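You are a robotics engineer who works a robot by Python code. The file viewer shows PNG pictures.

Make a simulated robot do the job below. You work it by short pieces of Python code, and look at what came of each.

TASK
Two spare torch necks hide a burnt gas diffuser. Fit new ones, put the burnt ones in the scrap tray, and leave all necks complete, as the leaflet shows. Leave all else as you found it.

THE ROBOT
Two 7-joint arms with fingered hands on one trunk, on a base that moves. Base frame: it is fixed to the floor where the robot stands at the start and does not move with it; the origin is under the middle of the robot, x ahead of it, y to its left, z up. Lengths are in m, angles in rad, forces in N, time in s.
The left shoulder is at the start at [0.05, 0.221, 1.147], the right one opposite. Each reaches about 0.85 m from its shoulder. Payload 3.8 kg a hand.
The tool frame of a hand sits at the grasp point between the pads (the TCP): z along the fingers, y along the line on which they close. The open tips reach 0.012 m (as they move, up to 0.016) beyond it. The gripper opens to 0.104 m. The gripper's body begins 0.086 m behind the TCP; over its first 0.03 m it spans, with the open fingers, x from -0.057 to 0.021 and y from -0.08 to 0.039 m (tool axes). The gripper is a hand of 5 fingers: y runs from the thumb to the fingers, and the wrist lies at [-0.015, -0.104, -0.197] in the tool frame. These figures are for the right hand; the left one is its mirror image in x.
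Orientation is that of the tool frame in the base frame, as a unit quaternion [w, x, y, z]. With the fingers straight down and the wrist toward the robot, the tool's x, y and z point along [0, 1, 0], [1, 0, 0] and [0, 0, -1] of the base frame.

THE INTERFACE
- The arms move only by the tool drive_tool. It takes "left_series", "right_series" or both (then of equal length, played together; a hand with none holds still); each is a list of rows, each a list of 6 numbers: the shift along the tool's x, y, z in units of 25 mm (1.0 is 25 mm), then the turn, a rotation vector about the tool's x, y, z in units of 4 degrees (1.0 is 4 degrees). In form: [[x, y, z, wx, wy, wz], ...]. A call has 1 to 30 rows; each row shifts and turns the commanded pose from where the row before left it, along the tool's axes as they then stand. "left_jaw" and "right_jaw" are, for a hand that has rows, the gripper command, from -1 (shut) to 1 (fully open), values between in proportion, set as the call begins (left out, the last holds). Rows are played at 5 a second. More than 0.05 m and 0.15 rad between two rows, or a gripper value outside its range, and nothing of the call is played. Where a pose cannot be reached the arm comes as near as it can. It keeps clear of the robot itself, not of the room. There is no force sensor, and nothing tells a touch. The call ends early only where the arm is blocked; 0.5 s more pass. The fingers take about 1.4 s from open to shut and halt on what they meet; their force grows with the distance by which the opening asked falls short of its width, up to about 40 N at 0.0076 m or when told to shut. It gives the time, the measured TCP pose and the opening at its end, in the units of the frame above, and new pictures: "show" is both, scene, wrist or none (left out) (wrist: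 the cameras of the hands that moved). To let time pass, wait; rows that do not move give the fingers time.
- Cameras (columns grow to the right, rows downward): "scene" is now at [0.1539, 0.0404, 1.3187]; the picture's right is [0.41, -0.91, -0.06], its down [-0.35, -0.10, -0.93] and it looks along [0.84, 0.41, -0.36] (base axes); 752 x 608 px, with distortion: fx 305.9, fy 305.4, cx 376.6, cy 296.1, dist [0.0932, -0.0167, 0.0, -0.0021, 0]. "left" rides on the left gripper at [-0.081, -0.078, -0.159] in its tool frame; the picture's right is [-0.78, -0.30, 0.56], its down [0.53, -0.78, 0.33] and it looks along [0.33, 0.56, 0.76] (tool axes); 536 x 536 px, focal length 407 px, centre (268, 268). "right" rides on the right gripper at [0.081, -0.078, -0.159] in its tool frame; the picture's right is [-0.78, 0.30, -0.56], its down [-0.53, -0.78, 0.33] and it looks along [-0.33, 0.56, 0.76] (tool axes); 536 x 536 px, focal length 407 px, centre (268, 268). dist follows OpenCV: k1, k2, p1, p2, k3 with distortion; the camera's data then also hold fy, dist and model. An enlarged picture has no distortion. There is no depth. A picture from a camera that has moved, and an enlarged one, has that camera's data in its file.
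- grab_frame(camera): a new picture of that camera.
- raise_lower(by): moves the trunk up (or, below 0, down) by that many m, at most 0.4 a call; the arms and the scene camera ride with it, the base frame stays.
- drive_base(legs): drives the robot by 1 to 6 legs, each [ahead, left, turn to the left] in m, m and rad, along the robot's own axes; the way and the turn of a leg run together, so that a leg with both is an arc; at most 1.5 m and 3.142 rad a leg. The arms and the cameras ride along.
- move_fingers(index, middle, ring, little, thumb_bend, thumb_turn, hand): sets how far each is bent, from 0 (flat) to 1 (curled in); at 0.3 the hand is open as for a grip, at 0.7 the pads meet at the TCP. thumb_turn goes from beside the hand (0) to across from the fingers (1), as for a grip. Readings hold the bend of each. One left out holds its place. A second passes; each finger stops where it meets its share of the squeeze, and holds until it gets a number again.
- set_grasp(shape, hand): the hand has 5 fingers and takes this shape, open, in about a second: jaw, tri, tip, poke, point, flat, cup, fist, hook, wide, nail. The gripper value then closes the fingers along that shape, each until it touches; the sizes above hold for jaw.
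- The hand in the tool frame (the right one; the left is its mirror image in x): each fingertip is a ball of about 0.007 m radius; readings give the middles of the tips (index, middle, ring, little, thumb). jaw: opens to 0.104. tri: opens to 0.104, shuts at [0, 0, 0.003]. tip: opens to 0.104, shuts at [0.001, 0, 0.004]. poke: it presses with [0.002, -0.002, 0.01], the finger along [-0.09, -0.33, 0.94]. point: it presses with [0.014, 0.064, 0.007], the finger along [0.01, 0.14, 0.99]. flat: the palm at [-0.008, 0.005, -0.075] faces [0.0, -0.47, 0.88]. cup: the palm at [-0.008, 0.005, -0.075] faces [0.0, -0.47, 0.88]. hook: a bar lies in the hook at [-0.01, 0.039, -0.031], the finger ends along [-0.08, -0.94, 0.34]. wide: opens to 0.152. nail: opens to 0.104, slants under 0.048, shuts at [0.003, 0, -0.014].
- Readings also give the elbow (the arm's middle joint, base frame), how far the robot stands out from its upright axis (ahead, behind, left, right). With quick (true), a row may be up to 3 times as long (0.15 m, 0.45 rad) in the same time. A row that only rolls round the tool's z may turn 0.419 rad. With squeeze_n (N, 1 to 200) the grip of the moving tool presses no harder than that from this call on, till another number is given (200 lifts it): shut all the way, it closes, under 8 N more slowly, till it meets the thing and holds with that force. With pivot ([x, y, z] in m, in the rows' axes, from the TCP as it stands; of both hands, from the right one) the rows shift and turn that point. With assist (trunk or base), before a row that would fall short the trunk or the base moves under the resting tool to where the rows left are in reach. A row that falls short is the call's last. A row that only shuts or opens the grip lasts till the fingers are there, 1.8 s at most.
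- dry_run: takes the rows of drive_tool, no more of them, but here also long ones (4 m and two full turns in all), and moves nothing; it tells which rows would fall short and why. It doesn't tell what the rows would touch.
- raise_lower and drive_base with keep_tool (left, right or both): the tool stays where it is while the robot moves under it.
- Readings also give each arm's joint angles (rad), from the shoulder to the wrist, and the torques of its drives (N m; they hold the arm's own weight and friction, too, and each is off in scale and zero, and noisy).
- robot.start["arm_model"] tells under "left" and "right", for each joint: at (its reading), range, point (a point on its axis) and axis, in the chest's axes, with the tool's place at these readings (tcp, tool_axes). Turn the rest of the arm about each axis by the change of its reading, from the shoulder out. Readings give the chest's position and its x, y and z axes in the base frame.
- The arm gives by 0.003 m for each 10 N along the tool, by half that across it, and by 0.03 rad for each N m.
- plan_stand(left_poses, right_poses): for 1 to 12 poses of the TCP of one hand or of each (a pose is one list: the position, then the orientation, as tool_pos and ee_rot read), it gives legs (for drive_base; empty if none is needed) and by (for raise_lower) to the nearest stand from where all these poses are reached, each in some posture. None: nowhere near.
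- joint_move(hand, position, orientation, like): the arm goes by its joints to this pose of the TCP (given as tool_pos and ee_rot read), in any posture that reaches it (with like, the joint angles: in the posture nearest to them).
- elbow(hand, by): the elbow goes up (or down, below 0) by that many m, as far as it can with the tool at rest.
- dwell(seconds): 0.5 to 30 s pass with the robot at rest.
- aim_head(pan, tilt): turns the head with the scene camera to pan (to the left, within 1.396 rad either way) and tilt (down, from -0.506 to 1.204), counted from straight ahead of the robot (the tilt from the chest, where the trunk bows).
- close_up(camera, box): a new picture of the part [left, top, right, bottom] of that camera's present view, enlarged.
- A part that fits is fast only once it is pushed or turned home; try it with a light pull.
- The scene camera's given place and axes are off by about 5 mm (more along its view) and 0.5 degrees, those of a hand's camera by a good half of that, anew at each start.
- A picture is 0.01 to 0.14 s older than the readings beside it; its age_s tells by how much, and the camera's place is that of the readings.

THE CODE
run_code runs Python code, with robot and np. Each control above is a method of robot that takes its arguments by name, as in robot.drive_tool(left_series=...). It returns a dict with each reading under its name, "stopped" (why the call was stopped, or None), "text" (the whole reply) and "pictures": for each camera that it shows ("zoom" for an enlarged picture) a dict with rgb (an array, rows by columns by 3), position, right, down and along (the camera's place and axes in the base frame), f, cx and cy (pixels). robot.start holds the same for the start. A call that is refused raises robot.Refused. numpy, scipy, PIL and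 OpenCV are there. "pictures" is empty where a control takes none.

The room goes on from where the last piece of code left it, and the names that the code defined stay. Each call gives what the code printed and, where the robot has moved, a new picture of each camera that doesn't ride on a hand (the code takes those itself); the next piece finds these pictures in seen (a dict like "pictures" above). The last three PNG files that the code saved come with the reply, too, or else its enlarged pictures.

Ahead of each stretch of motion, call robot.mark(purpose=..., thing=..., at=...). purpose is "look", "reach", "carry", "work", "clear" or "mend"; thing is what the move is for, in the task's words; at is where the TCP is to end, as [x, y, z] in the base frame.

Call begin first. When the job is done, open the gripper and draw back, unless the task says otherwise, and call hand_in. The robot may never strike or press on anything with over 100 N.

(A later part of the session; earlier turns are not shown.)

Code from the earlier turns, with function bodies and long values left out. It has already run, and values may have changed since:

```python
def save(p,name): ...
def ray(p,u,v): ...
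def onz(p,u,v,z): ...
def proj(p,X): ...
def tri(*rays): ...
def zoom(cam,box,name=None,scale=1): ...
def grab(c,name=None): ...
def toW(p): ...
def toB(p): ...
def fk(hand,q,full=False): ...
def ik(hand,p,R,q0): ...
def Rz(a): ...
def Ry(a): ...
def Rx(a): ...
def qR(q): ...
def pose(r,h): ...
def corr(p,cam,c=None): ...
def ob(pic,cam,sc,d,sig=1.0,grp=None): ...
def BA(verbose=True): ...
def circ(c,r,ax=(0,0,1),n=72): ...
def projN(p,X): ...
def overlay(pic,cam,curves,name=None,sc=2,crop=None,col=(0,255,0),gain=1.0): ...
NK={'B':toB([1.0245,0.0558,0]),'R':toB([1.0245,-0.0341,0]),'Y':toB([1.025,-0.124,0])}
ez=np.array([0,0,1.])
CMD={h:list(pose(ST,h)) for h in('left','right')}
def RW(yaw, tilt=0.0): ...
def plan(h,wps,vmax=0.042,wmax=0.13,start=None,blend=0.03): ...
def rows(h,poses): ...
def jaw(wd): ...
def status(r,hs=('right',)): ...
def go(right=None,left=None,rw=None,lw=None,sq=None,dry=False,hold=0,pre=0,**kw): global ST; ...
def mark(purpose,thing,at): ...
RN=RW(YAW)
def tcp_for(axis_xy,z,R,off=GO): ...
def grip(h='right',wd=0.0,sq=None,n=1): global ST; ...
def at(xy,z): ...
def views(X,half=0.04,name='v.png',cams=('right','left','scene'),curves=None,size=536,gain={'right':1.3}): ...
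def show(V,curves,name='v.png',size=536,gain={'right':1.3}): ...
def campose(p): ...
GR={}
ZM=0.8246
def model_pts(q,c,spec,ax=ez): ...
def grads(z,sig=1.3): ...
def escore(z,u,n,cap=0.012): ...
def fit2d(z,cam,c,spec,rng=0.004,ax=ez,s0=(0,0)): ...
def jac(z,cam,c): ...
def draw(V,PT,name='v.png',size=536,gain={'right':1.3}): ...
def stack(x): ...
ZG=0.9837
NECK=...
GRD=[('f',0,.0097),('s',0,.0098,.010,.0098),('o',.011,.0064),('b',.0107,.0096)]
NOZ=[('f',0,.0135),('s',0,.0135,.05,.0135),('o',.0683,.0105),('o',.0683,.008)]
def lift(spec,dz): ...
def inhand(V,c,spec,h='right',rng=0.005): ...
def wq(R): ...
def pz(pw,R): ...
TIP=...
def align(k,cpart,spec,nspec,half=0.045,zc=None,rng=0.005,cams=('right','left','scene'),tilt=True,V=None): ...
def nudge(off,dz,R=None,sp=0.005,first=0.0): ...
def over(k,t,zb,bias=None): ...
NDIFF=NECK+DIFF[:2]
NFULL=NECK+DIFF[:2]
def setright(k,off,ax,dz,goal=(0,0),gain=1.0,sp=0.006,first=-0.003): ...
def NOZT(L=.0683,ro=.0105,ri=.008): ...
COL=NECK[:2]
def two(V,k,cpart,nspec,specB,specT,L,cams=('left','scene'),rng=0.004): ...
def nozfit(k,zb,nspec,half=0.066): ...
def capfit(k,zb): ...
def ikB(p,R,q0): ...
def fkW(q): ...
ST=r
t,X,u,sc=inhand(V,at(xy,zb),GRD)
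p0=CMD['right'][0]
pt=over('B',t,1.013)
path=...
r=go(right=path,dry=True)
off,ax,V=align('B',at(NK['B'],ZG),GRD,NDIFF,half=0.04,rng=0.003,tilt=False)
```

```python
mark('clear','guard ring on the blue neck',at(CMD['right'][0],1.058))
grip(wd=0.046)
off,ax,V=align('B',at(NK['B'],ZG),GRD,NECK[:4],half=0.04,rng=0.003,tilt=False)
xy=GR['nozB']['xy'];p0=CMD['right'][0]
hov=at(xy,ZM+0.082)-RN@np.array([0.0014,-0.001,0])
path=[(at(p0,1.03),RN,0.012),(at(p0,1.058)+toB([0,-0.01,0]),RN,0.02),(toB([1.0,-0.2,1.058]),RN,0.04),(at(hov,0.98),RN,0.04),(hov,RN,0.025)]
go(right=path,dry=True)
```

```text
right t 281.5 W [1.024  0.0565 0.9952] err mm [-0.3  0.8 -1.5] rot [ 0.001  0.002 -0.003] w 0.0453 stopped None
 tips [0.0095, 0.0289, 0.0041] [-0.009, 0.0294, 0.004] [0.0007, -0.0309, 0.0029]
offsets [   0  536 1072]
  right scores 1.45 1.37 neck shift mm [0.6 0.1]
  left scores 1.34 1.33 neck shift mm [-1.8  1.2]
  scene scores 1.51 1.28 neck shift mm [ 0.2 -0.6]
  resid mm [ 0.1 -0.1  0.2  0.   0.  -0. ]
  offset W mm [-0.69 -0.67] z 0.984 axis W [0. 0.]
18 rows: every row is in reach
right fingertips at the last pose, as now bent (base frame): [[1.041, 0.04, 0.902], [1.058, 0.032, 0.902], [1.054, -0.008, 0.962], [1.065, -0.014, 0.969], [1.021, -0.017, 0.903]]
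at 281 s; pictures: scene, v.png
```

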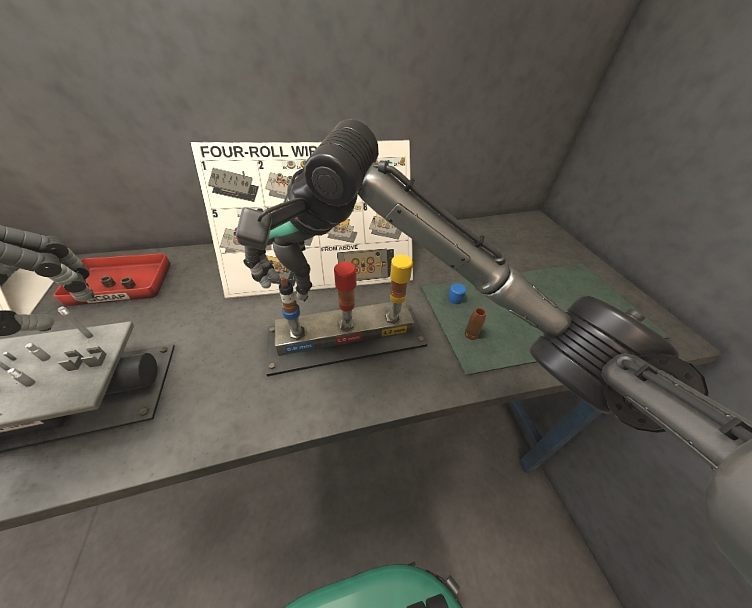

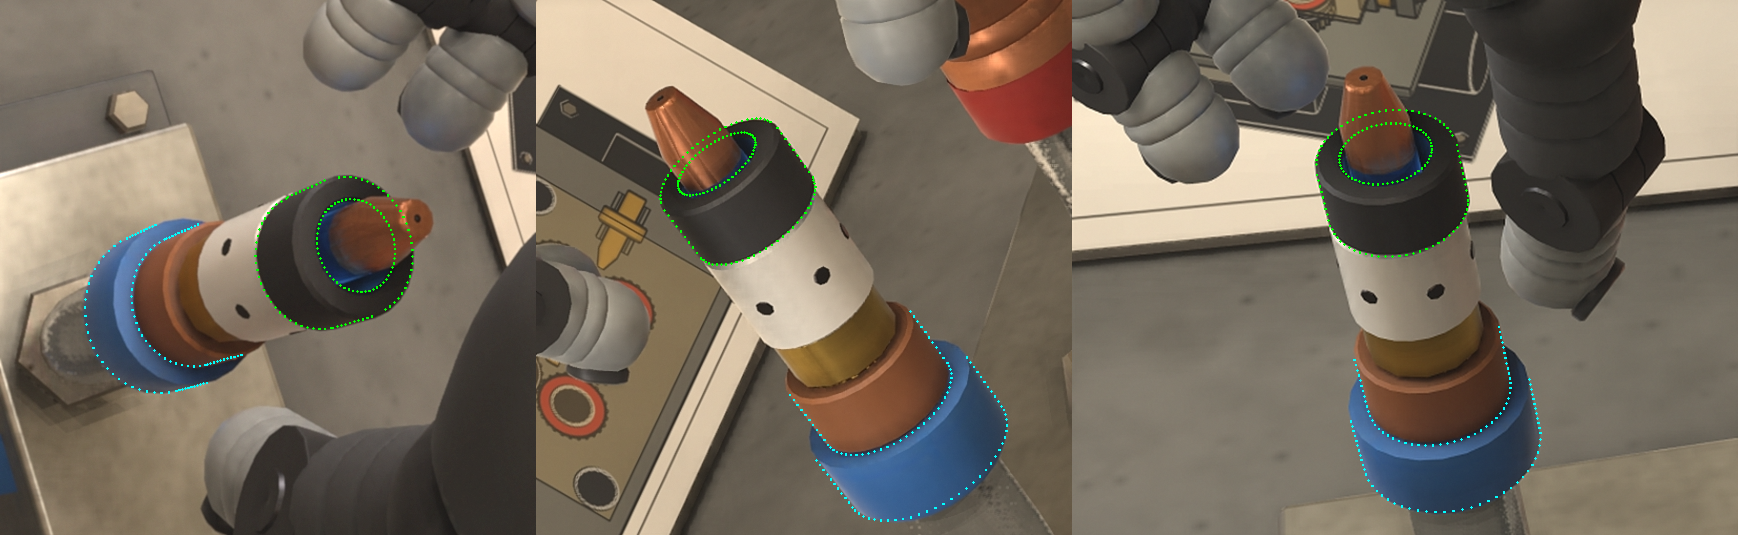

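```python
mark('reach','gas nozzle of the blue neck',hov)
go(right=path,rw=0.05)
V=views(at(xy,ZM+0.04),0.055,cams=('right','scene'))
t,X,u,sc=inhand(V,at(xy,ZM),NOZ);print(np.round(t*1000,1),np.round(toW(X),4),sc)
draw(V,{'right':[(u,(0,255,0))],'scene':[]})
```

```text
right t 285.4 W [ 0.9965 -0.2802  0.9081] err mm [-0.5 -0.2  1.5] rot [ 0.001  0.002 -0.003] w 0.0501 stopped None
offsets [  0 536]
[-0.8 -1.1 83. ] [ 0.9978 -0.2787  0.8246] 1.1638422956590921
at 285 s; pictures: scene, v.png
```

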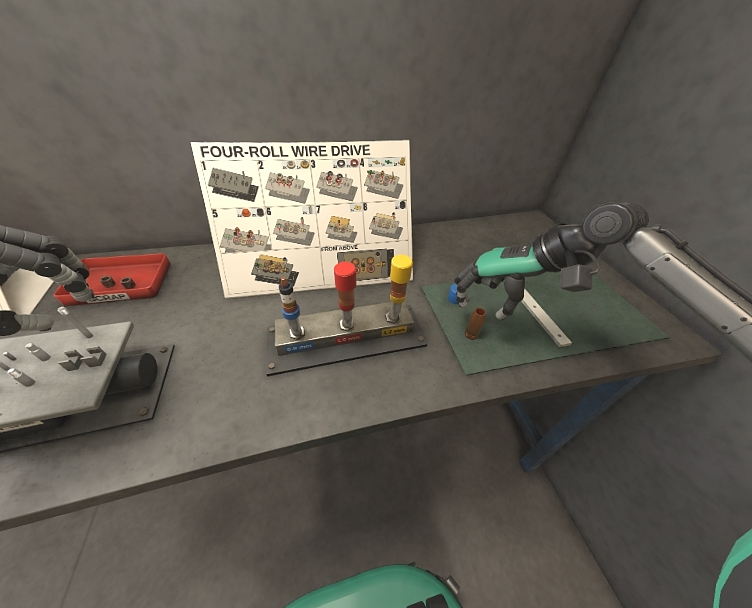

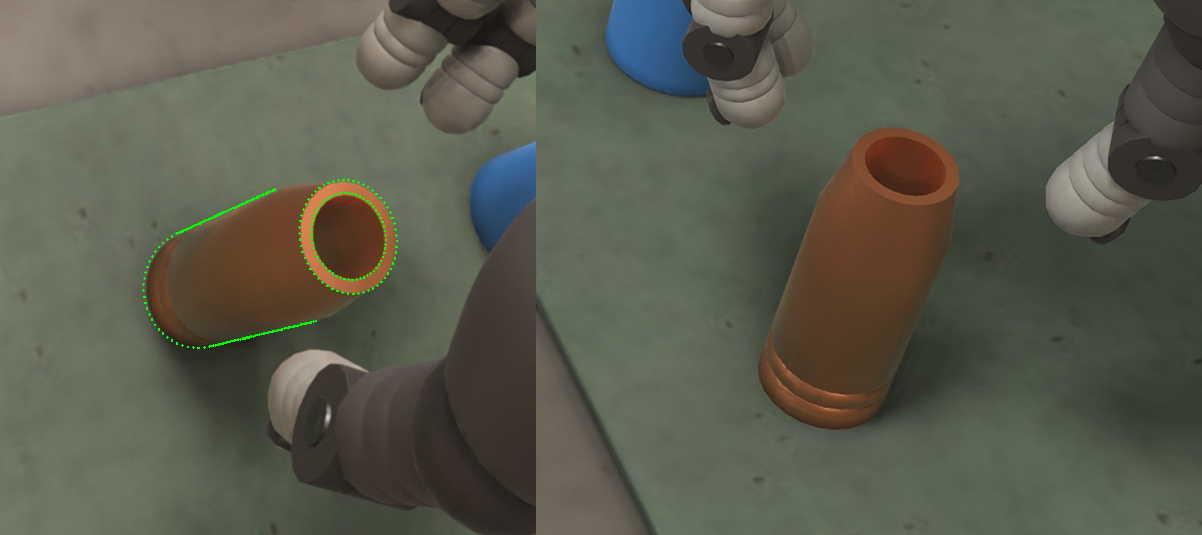

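```python
p=CMD['right'][0]+RN@np.array([t[0]-0.0014,t[1]+0.001,0]);p=at(p,ZM+0.0435)
mark('reach','gas nozzle of the blue neck',p)
go(right=[(p,RN,0.012)])
V=views(at(xy,ZM+0.04),0.055,cams=('right','scene'))
t,X,u,sc=inhand(V,at(xy,ZM),NOZ);print(np.round(t*1000,1),np.round(toW(X),4),sc)
draw(V,{'right':[(u,(0,255,0))],'scene':[]})
```

```text
right t 286.7 W [ 0.9986 -0.2807  0.8673] err mm [ 0.1  0.9 -0.8] rot [ 0.001  0.002 -0.003] w 0.0501 stopped None
offsets [  0 536]
[ 0.7 -0.7 43.7] [ 0.9977 -0.2805  0.8246] 1.1241857485999676
at 287 s; pictures: scene, v.png
```

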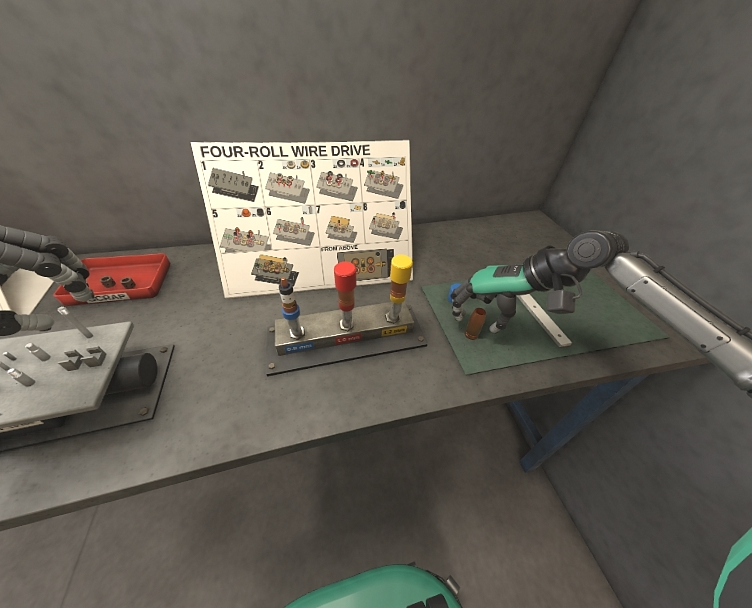

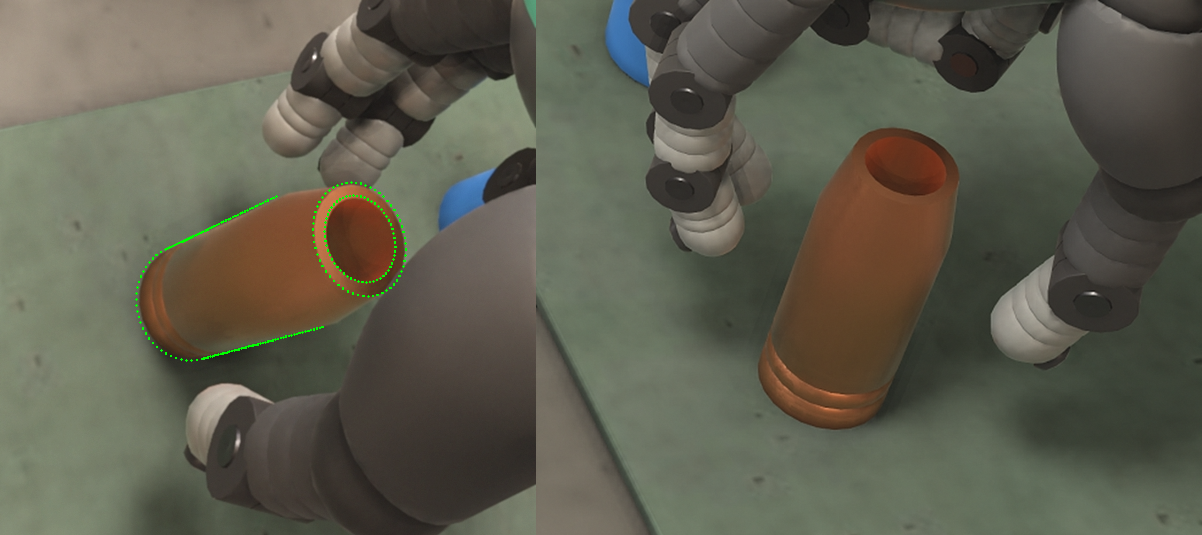

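```python
grip(sq=24)
z0=ST['right_tool_pos'][2];p=CMD['right'][0]
mark('carry','gas nozzle of the blue neck',over('B',t,1.016))
go(right=[(p+0.02*ez,RN,0.008)])
zb=ZM+ST['right_tool_pos'][2]-z0
V=views(at(xy,zb+0.04),0.055,cams=('right','scene'))
t,X,u,sc=inhand(V,at(xy,zb),NOZ);print(np.round(t*1000,1),np.round(toW(X),4),sc)
print(ST['right_fingertips'])
draw(V,{'right':[(u,(0,255,0))],'scene':[]})
```

```text
right t 288.4 W [ 0.9982 -0.2808  0.8684] err mm [-0.3  0.8  0.3] rot [ 0.001  0.002 -0.003] w 0.0225 stopped None
 tips [0.0079, 0.0155, 0.0038] [-0.0082, 0.0159, 0.0042] [-0.0003, -0.0218, 0.0029]
right t 289.7 W [ 0.9986 -0.279   0.8882] err mm [0.1 2.6 0.1] rot [ 0.001  0.002 -0.003] w 0.018 stopped None
offsets [  0 536]
[ 0.3  0.  44.2] [ 0.9991 -0.2798  0.8444] 0.7678860022179286
[[0.0083, 0.0166, 0.0039], [-0.0075, 0.0159, 0.0039], [-0.0249, -0.0053, -0.0643], [-0.0378, -0.0064, -0.0699], [-0.0006, -0.0166, 0.0017]]
at 290 s; pictures: scene, v.png
```

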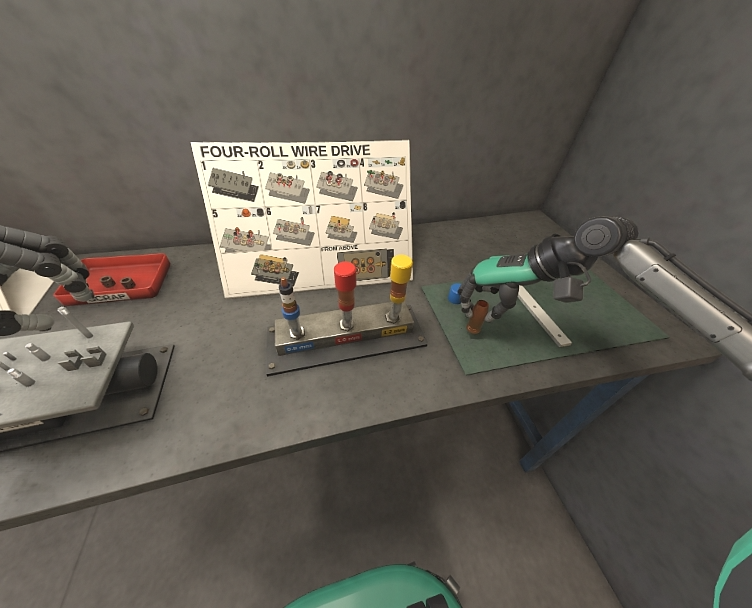

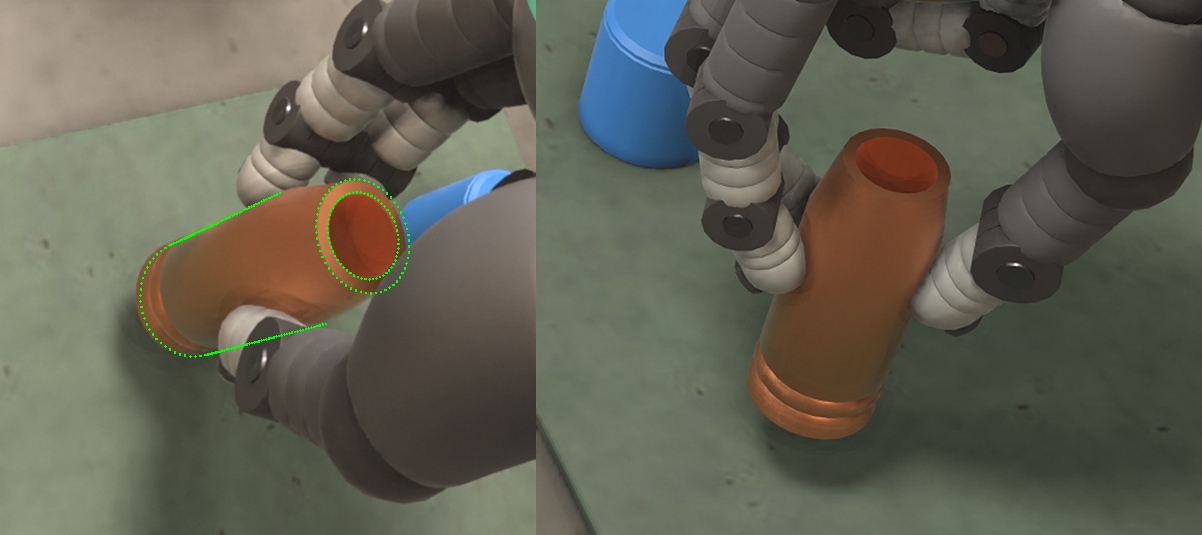

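```python
p0=CMD['right'][0];pt=over('B',t,1.017)
path=[(at(p0,1.0),RN,0.03),(toB([1.0,-0.22,1.088]),RN,0.04),(at(pt,1.088)+toB([-0.003,-0.02,0]),RN,0.04),(at(pt,1.075),RN,0.02),(pt,RN,0.01)]
r=go(right=path,dry=True)
if 'every row is in reach' in r['text']:
    mark('carry','gas nozzle of the blue neck',pt)
    go(right=path);print(ST['right_joint angles'])
    off,ax,V=nozfit('B',1.016,NFULL);print(toW(ax))
```

```text
17 rows: every row is in reach
right fingertips at the last pose, as now bent (base frame): [[0.969, 0.359, 1.056], [0.984, 0.351, 1.056], [0.989, 0.324, 1.124], [0.999, 0.318, 1.13], [0.961, 0.326, 1.058]]
right t 293.4 W [1.0263 0.0586 1.0611] err mm [0.7 2.4 0.7] rot [ 0.001  0.002 -0.003] w 0.0175 stopped None
[1.215, 0.351, -0.803, 1.798, 0.983, -1.592, 0.291]
offsets [   0  536 1072]
  h 0.005 W mm [-0.67  3.4 ] base z 1.0169 resid [ 0.2  0.1 -0.  -0.2]
  h 0.0683 W mm [0.59 2.98] base z 1.0163 resid [ 0.3  0.1 -0.1 -0.3]
  offset W mm [-0.77  3.43] z 1.0169 axis W [ 0.02  -0.007]
[ 0.0121 -0.0037  0.9998]
at 293 s; pictures: scene, v.png
```

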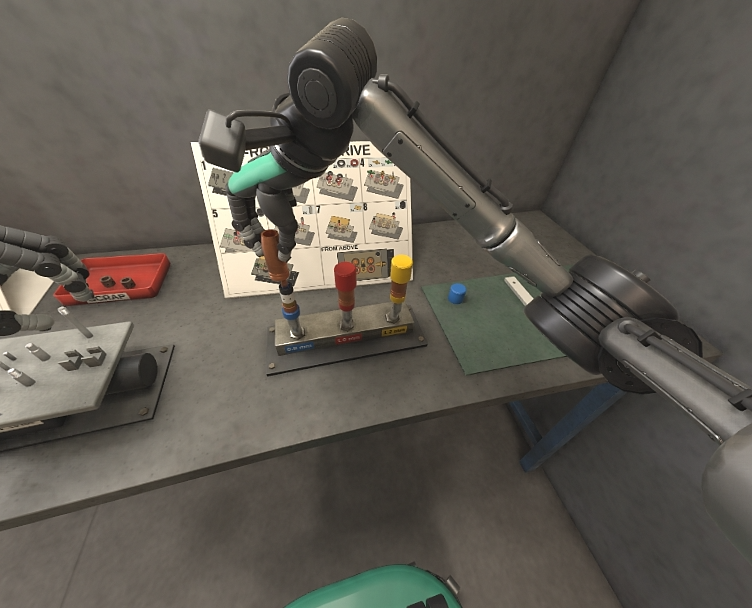

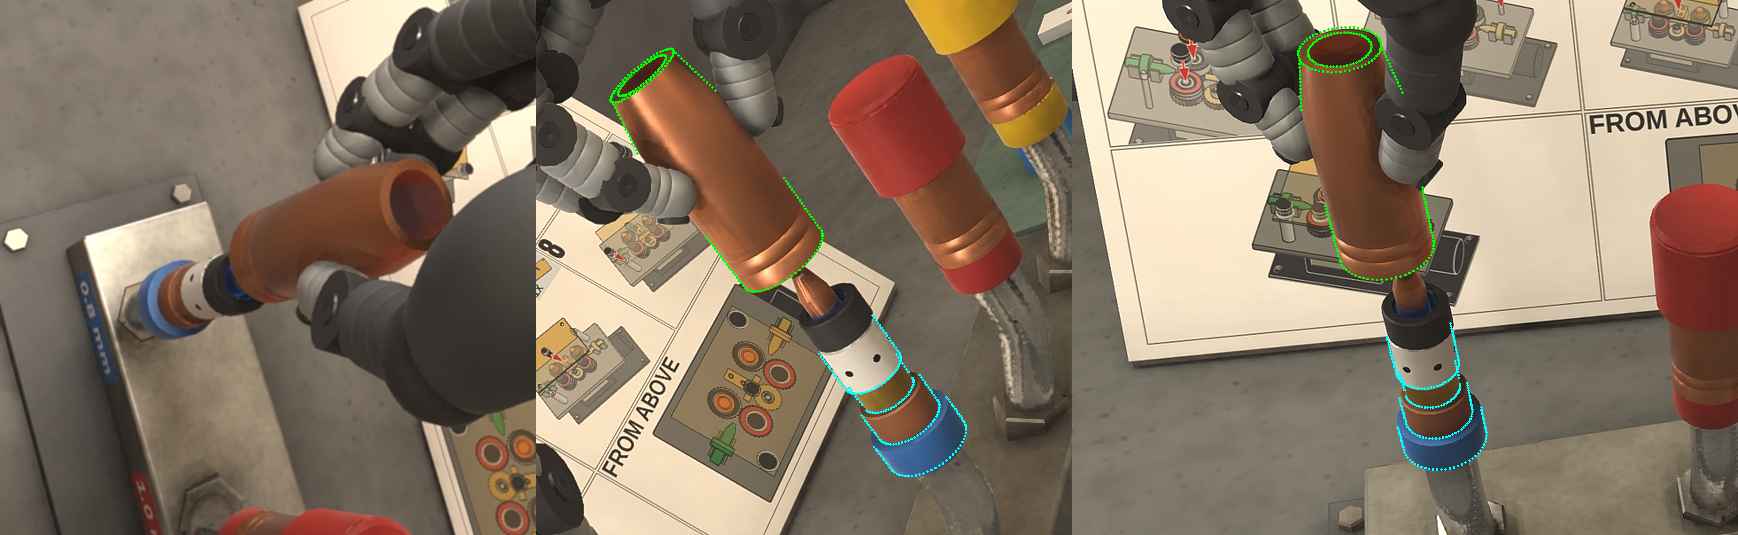

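```python
mark('work','gas nozzle onto the blue neck',at(CMD['right'][0],0.989))
setright('B',off,ax,-0.0200,goal=(-0.4,-0.4) if False else (-0.0004,-0.0004),gain=0.8)
off,ax,V=nozfit('B',0.9965,NFULL);print(toW(ax))
```

```text
right t 295.0 W [1.0258 0.0542 1.0401] err mm [ 0.5  0.9 -0.3] rot [ 0.002  0.006 -0.005] w 0.0175 stopped None
offsets [   0  536 1072]
  h 0.005 W mm [-0.9  -0.45] base z 0.9963 resid [ 0.2  0.1 -0.  -0.2]
  h 0.0683 W mm [-0.29 -1.28] base z 0.996 resid [ 0.2  0.1 -0.  -0.2]
  offset W mm [-0.94 -0.39] z 0.9963 axis W [ 0.01  -0.013]
[ 0.0016 -0.0102  0.9999]
at 295 s; pictures: scene, v.png
```

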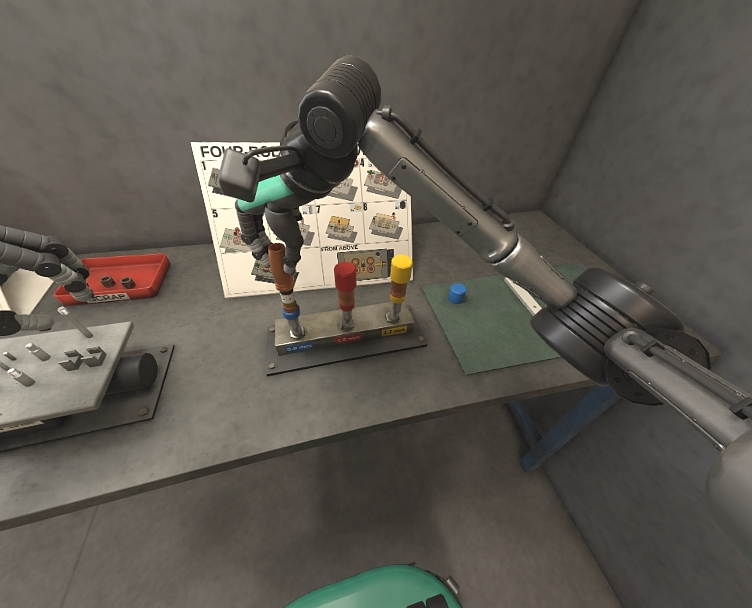

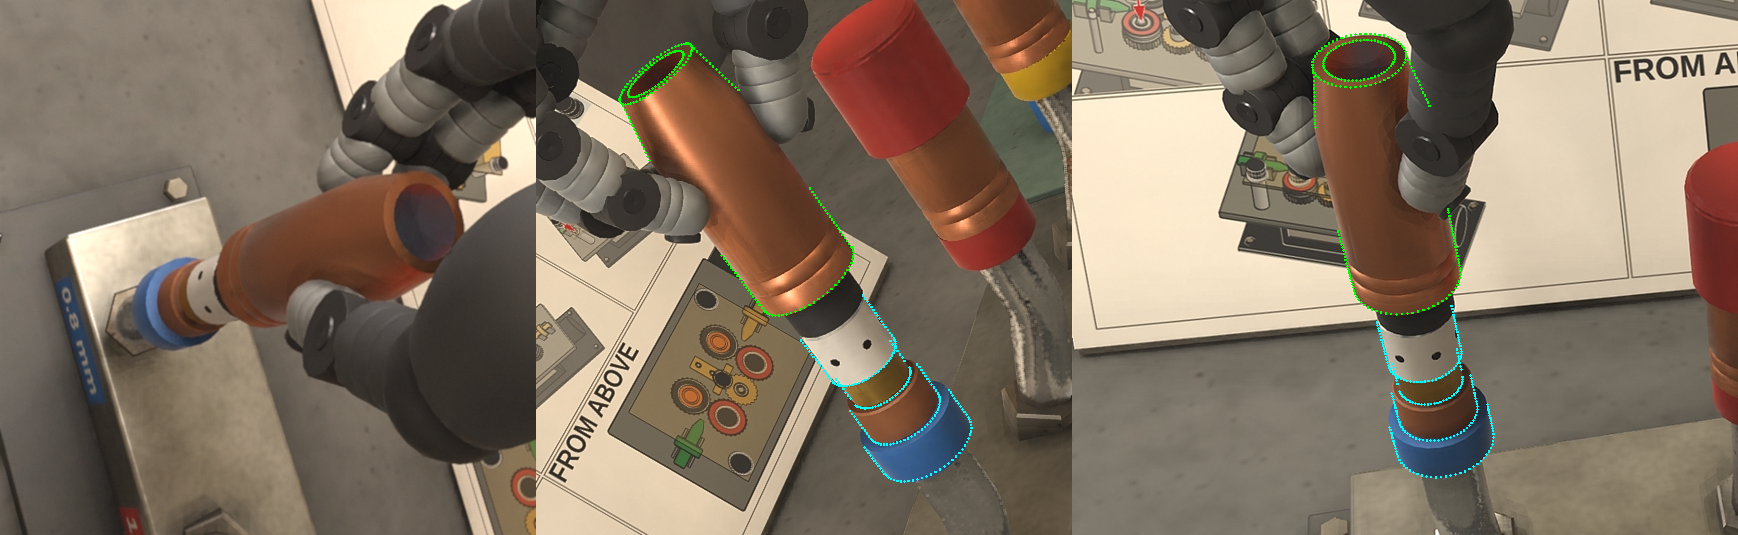

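```python
a2=ez+(ax-ez)*0.6;a2/=np.linalg.norm(a2)
setright('B',off,a2,-0.0355,goal=(-0.0004,-0.0002),gain=1.0,sp=0.007,first=-0.003)
off,ax,V=nozfit('B',0.9608,NECK[:4]);print(toW(ax))
```

```text
right t 296.9 W [1.0255 0.0555 1.0039] err mm [-0.3  1.7 -1. ] rot [-0.003 -0.    -0.001] w 0.0171 stopped None
offsets [   0  536 1072]
  h 0.005 W mm [ 0.34 -1.37] base z 0.9609 resid [ 0.1  0.  -0.  -0.1]
  h 0.0683 W mm [ 0.23 -1.16] base z 0.9604 resid [ 0.2  0.1 -0.  -0.2]
  offset W mm [ 0.35 -1.39] z 0.9609 axis W [-0.002  0.003]
[-0.0098  0.0063  1.    ]
at 297 s; pictures: scene, v.png
```

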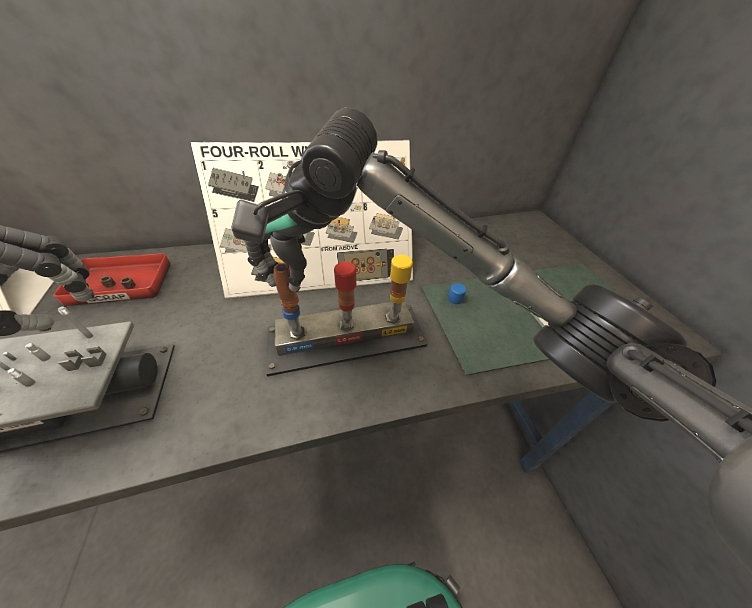

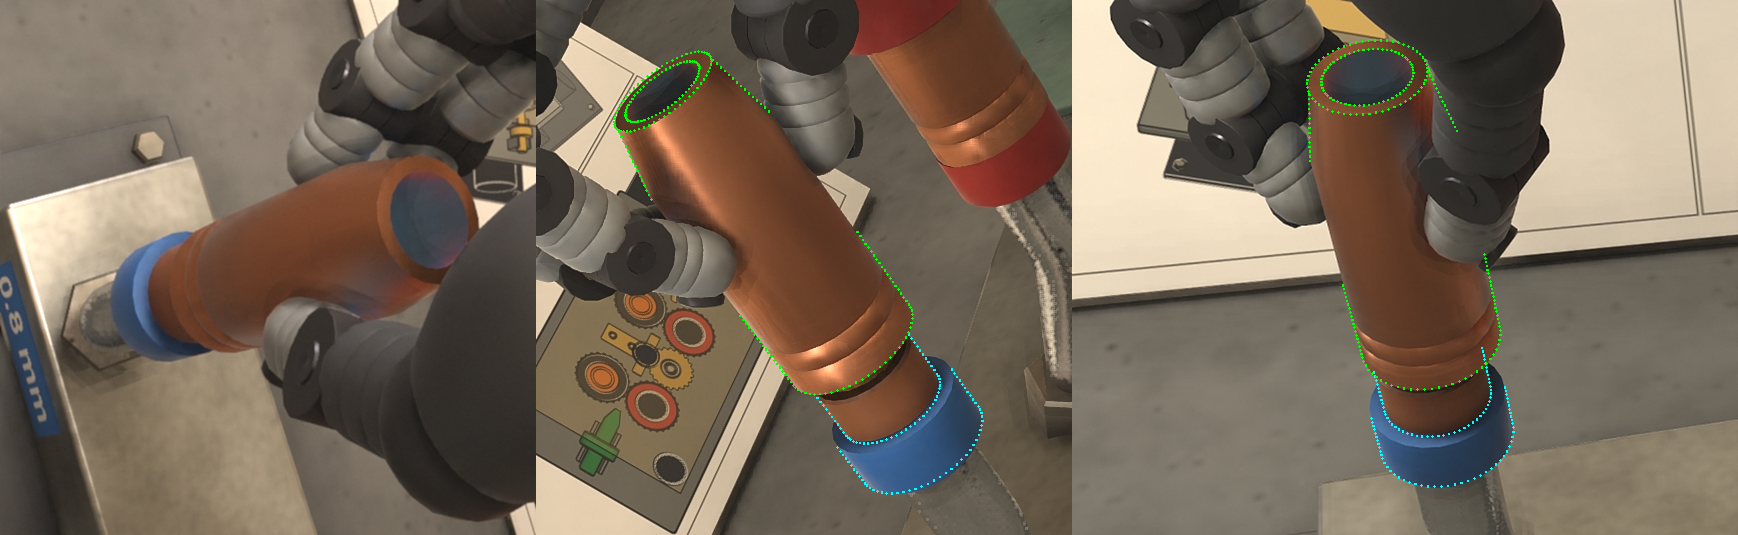

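```python
nudge(off*0.95,-0.0075,first=-0.0008,sp=0.003)
off,ax,V=nozfit('B',0.9535,COL);print(toW(ax),ST['right_fingertips'])
```

```text
right t 297.9 W [1.0252 0.0557 0.9975] err mm [-0.2  0.7  0.1] rot [-0.003 -0.    -0.005] w 0.0171 stopped None
offsets [   0  536 1072]
  h 0.005 W mm [ 0.37 -0.21] base z 0.9544 resid [ 0.2  0.1 -0.  -0.2]
  h 0.0683 W mm [ 1.6 -1.1] base z 0.9538 resid [ 0.2  0.1 -0.  -0.2]
  offset W mm [ 0.27 -0.14] z 0.9544 axis W [ 0.02  -0.014]
[ 0.0118 -0.0112  0.9997] [[0.0075, 0.0148, 0.0031], [-0.0097, 0.0155, 0.0038], [-0.0252, -0.0041, -0.0666], [-0.0378, -0.0064, -0.0699], [-0.0012, -0.0172, 0.0032]]
at 298 s; pictures: scene, v.png
```

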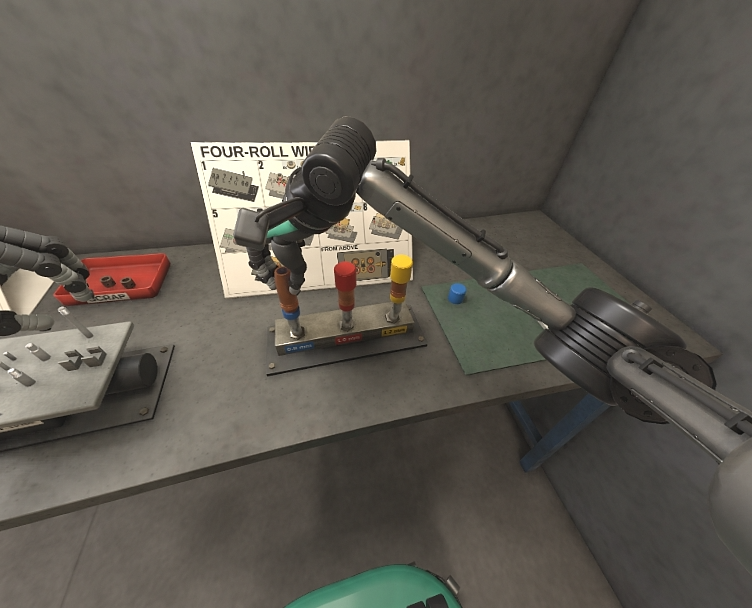

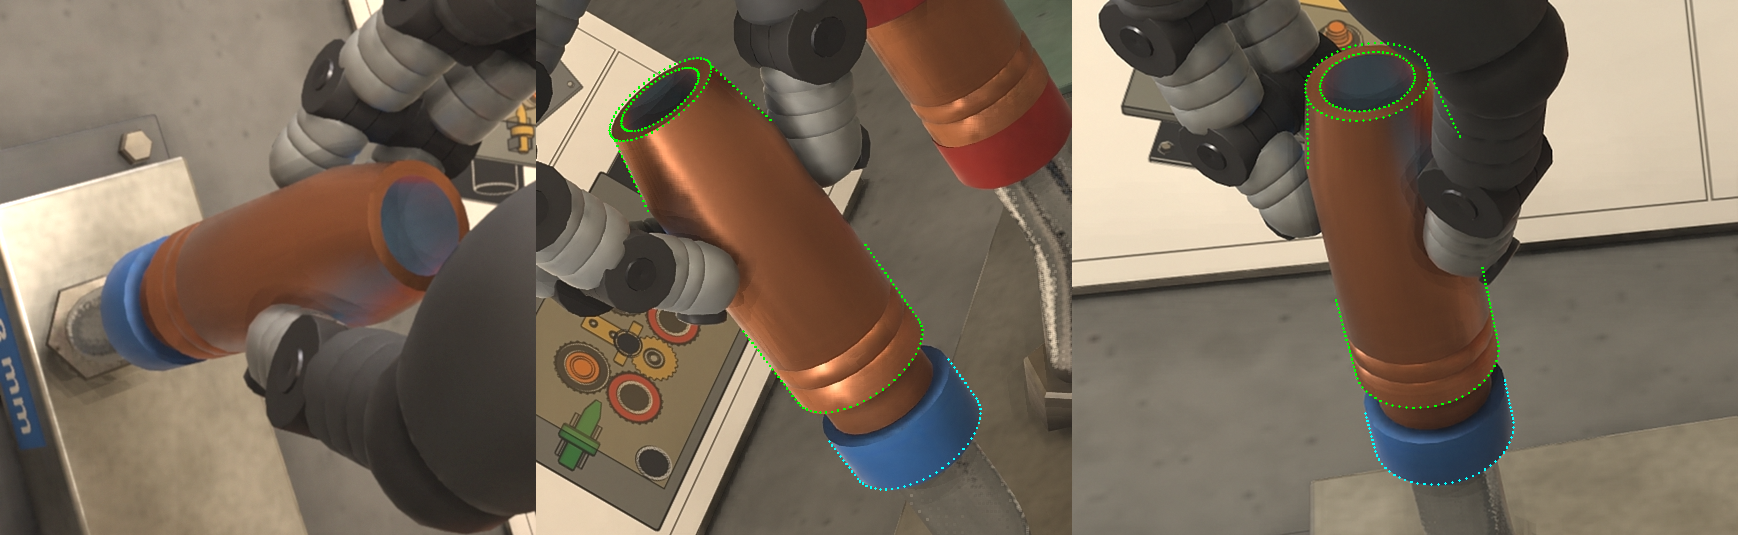

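```python
nudge(np.array([ax[0],ax[1],0])*0.045,-0.0100,first=-0.002,sp=0.003)
off,ax,V=nozfit('B',0.948,COL);print(toW(ax),ST['right_fingertips'])
```

```text
right t 299.0 W [1.0267 0.0558 0.9927] err mm [1.8 0.3 5.3] rot [ 0.001 -0.005 -0.003] w 0.0172 stopped None
offsets [   0  536 1072]
  h 0.005 W mm [-0.14 -0.08] base z 0.9494 resid [ 0.1  0.1 -0.  -0.1]
  h 0.0683 W mm [0.64 0.1 ] base z 0.9487 resid [-0. -0.  0.  0.]
  offset W mm [-0.2  -0.09] z 0.9494 axis W [0.012 0.003]
[0.0044 0.0058 0.9999] [[0.0075, 0.0148, 0.0031], [-0.0097, 0.0155, 0.0038], [-0.0252, -0.0041, -0.0666], [-0.0378, -0.0064, -0.0699], [-0.0012, -0.0172, 0.0032]]
at 299 s; pictures: scene, v.png
```

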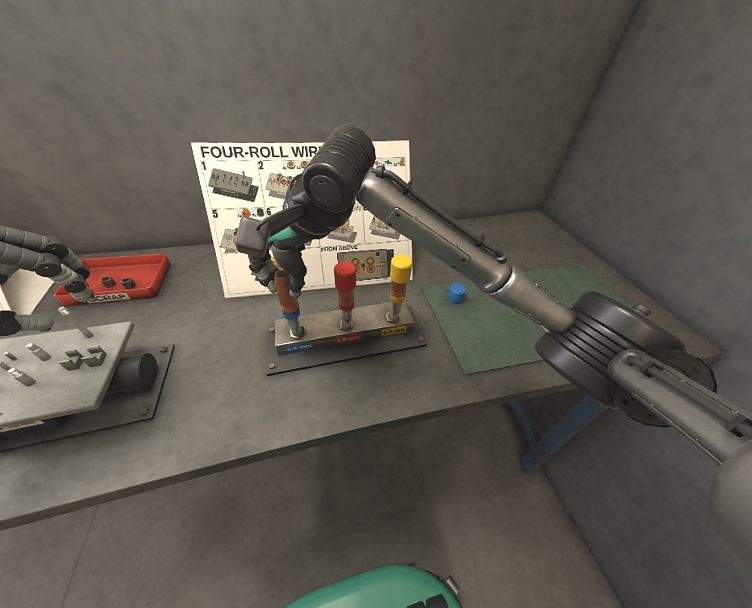

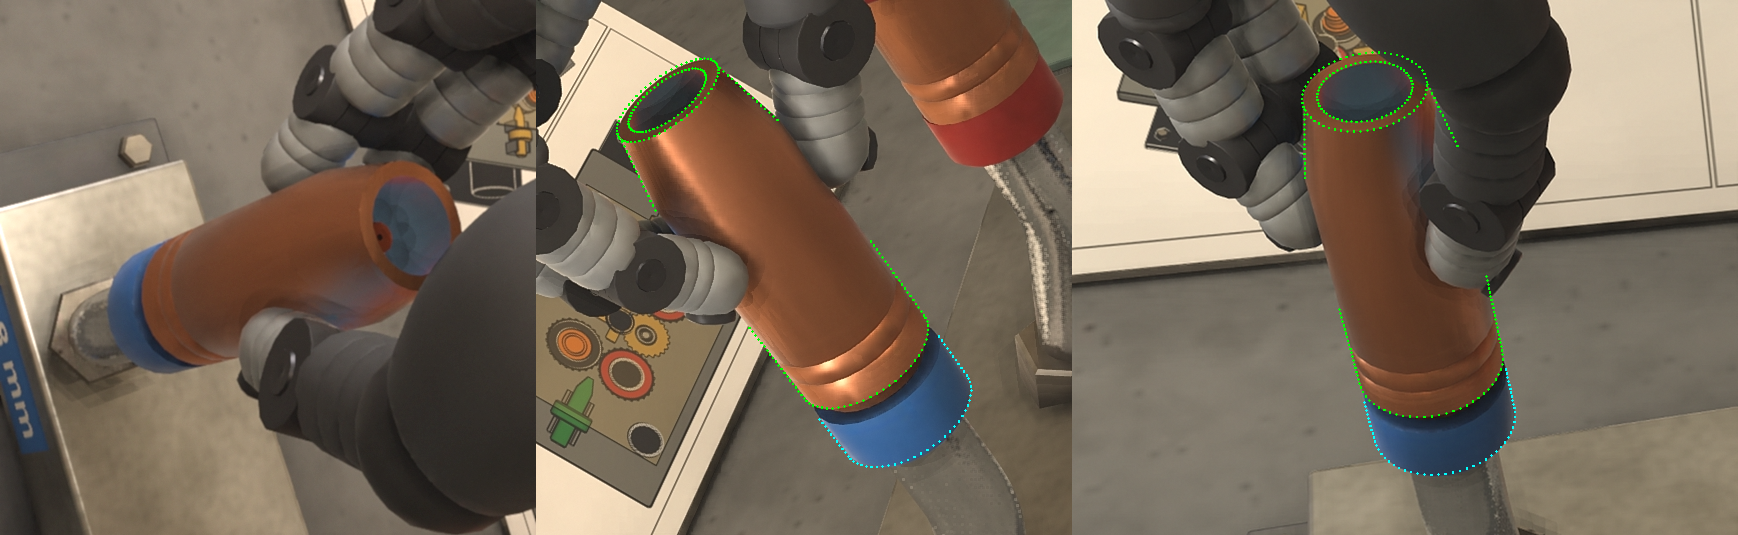

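```python
nudge(toB([0.0004,0.0001,0]),-0.0055,first=-0.002,sp=0.003)
off,ax,V=nozfit('B',0.946,COL);print(toW(ax),ST['right_fingertips'])
```

```text
right t 299.8 W [1.0257 0.0561 0.9879] err mm [1.1 0.7 6. ] rot [ 0.002 -0.008 -0.005] w 0.0173 stopped None
offsets [   0  536 1072]
  h 0.005 W mm [-0.74 -0.07] base z 0.9449 resid [ 0.1  0.  -0.  -0.1]
  h 0.0683 W mm [-0.29  0.15] base z 0.9442 resid [ 0.  0. -0. -0.]
  offset W mm [-0.77 -0.09] z 0.9449 axis W [0.007 0.004]
[-0.0008  0.0066  1.    ] [[0.0083, 0.0154, 0.0043], [-0.0071, 0.0148, 0.004], [-0.0252, -0.0041, -0.0666], [-0.0378, -0.0064, -0.0699], [-0.0004, -0.0175, 0.0029]]
at 300 s; pictures: scene, v.png
```

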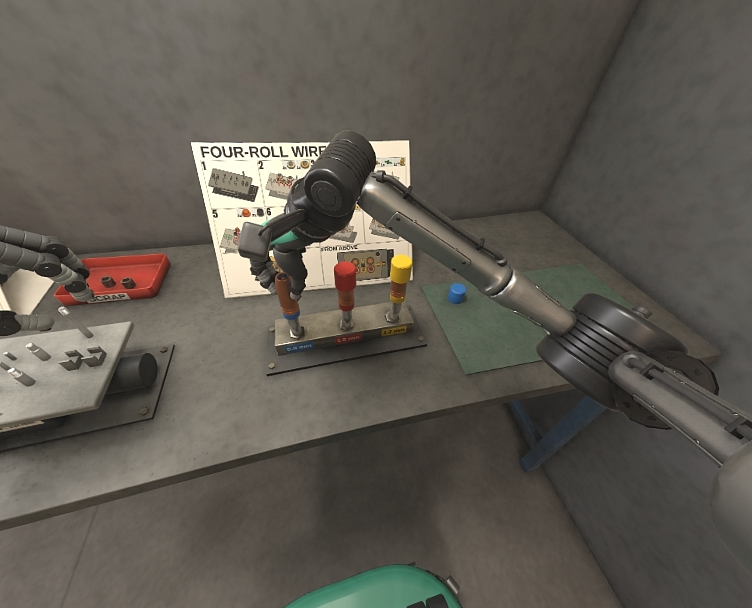

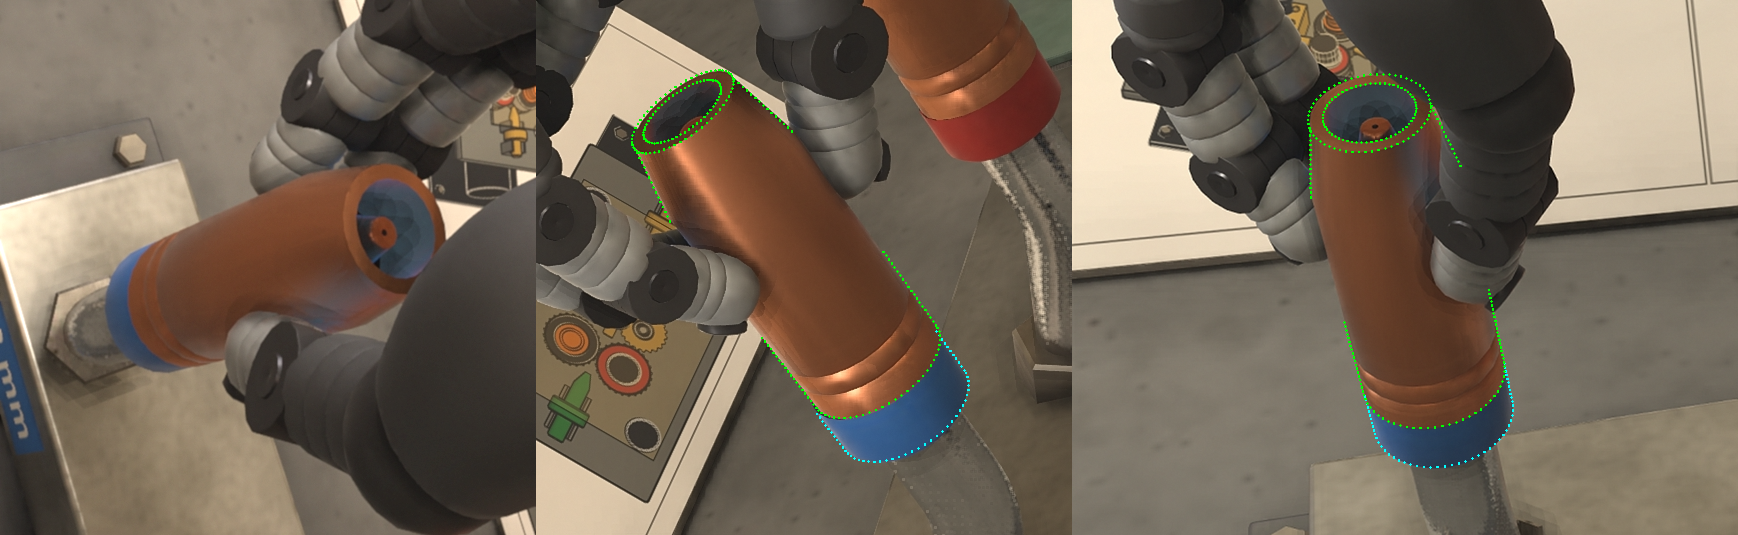

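```python
mark('work','light pull on the gas nozzle of the blue neck',CMD['right'][0]+0.0088*ez)
go(right=[(CMD['right'][0]+0.0088*ez+toB([0.0006,0,0]),None,0.004)])
off,ax,V=nozfit('B',0.9455,COL);print(toW(ax),ST['right_fingertips'])
```

```text
right t 301.0 W [1.0265 0.0559 0.9897] err mm [ 1.4  0.4 -1. ] rot [-0.004  0.001 -0.007] w 0.0167 stopped None
offsets [   0  536 1072]
  h 0.005 W mm [-0.74 -0.1 ] base z 0.9449 resid [ 0.1  0.1 -0.  -0.1]
  h 0.0683 W mm [-0.58  0.05] base z 0.9444 resid [ 0.2  0.1 -0.  -0.2]
  offset W mm [-0.75 -0.11] z 0.9449 axis W [0.002 0.002]
[-0.0055  0.0053  1.    ] [[0.0083, 0.0154, 0.0043], [-0.0068, 0.0152, 0.0044], [-0.0252, -0.0041, -0.0666], [-0.0378, -0.0064, -0.0699], [0.0002, -0.0165, 0.0037]]
at 301 s; pictures: scene, v.png
```

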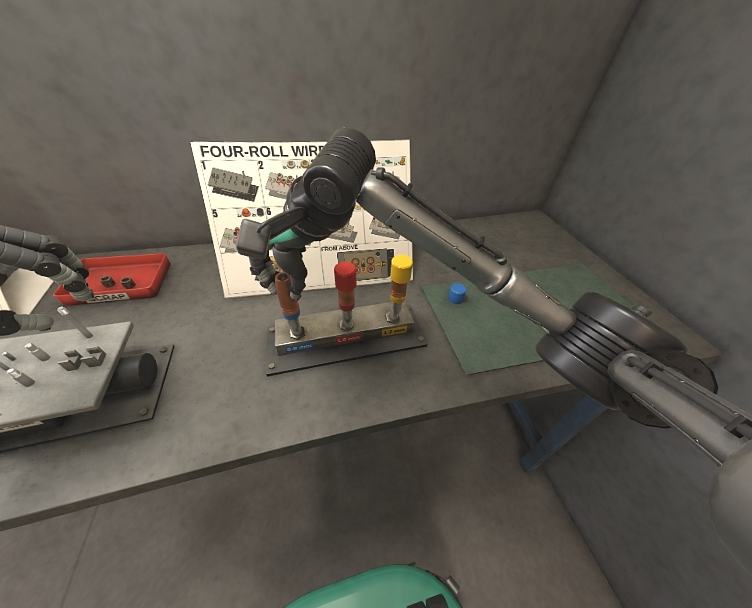

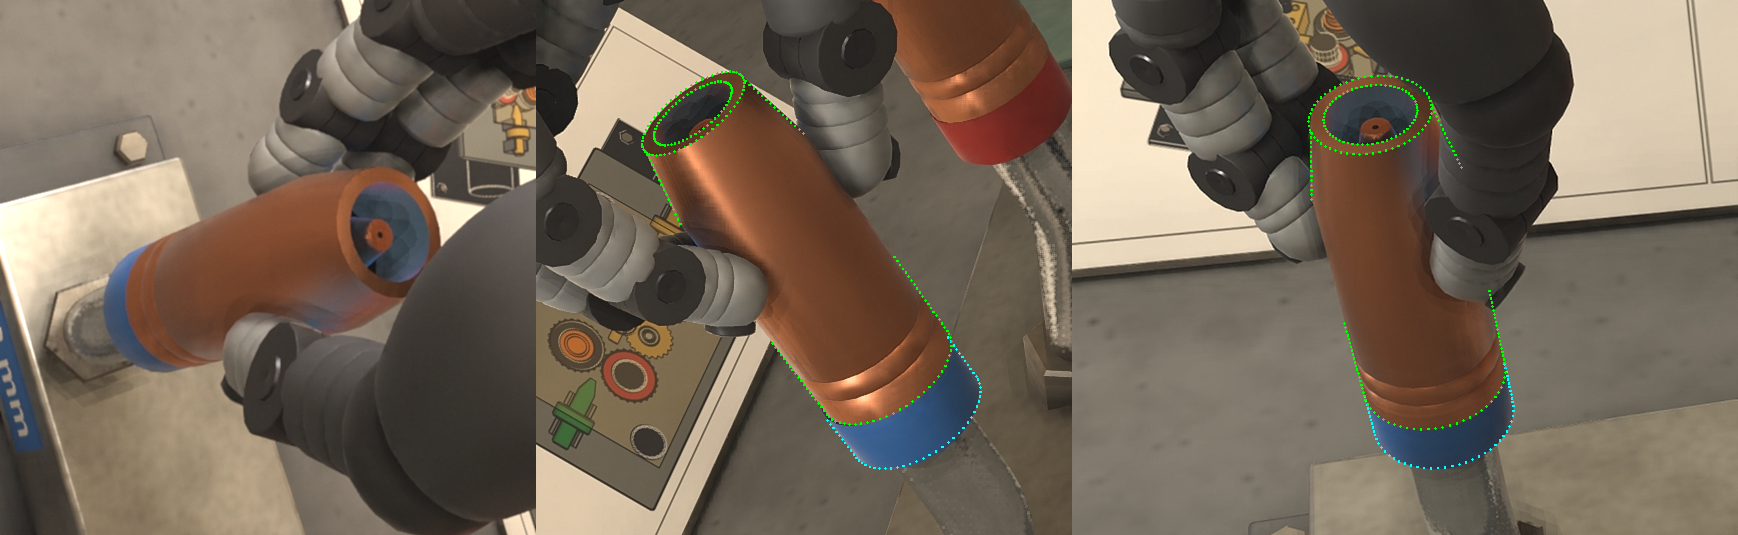

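```python
mark('clear','gas nozzle on the blue neck',at(CMD['right'][0],1.058))
go(right=[(CMD['right'][0]-0.002*ez,None,0.004)],rw=0.052,hold=3)
off,ax,V=nozfit('B',0.945,COL);print(toW(ax))
xy=GR['capB']['xy'];p0=CMD['right'][0]
hov=at(xy,ZM+0.052)-RN@np.array([0.001,-0.001,0])
path=[(at(p0,1.035),RN,0.015),(at(p0,1.058)+toB([0,-0.01,0]),RN,0.02),(toB([1.06,-0.2,1.058]),RN,0.04),(at(hov,0.96),RN,0.04),(hov,RN,0.025)]
go(right=path,dry=True)
```

```text
right t 303.4 W [1.0268 0.0565 0.9878] err mm [ 1.7  1.1 -0.9] rot [ 0.     0.    -0.005] w 0.0518 stopped None
offsets [   0  536 1072]
  h 0.005 W mm [-0.8  -0.08] base z 0.945 resid [ 0.1  0.1 -0.  -0.2]
  h 0.0683 W mm [-0.49 -0.21] base z 0.9444 resid [ 0.2  0.1 -0.  -0.2]
  offset W mm [-0.83 -0.07] z 0.945 axis W [ 0.005 -0.002]
[-0.003  0.001  1.   ]
19 rows: every row is in reach
right fingertips at the last pose, as now bent (base frame): [[1.145, 0.063, 0.872], [1.16, 0.055, 0.872], [1.157, 0.012, 0.931], [1.167, 0.005, 0.937], [1.122, -0.001, 0.873]]
at 303 s; pictures: scene, v.png
```

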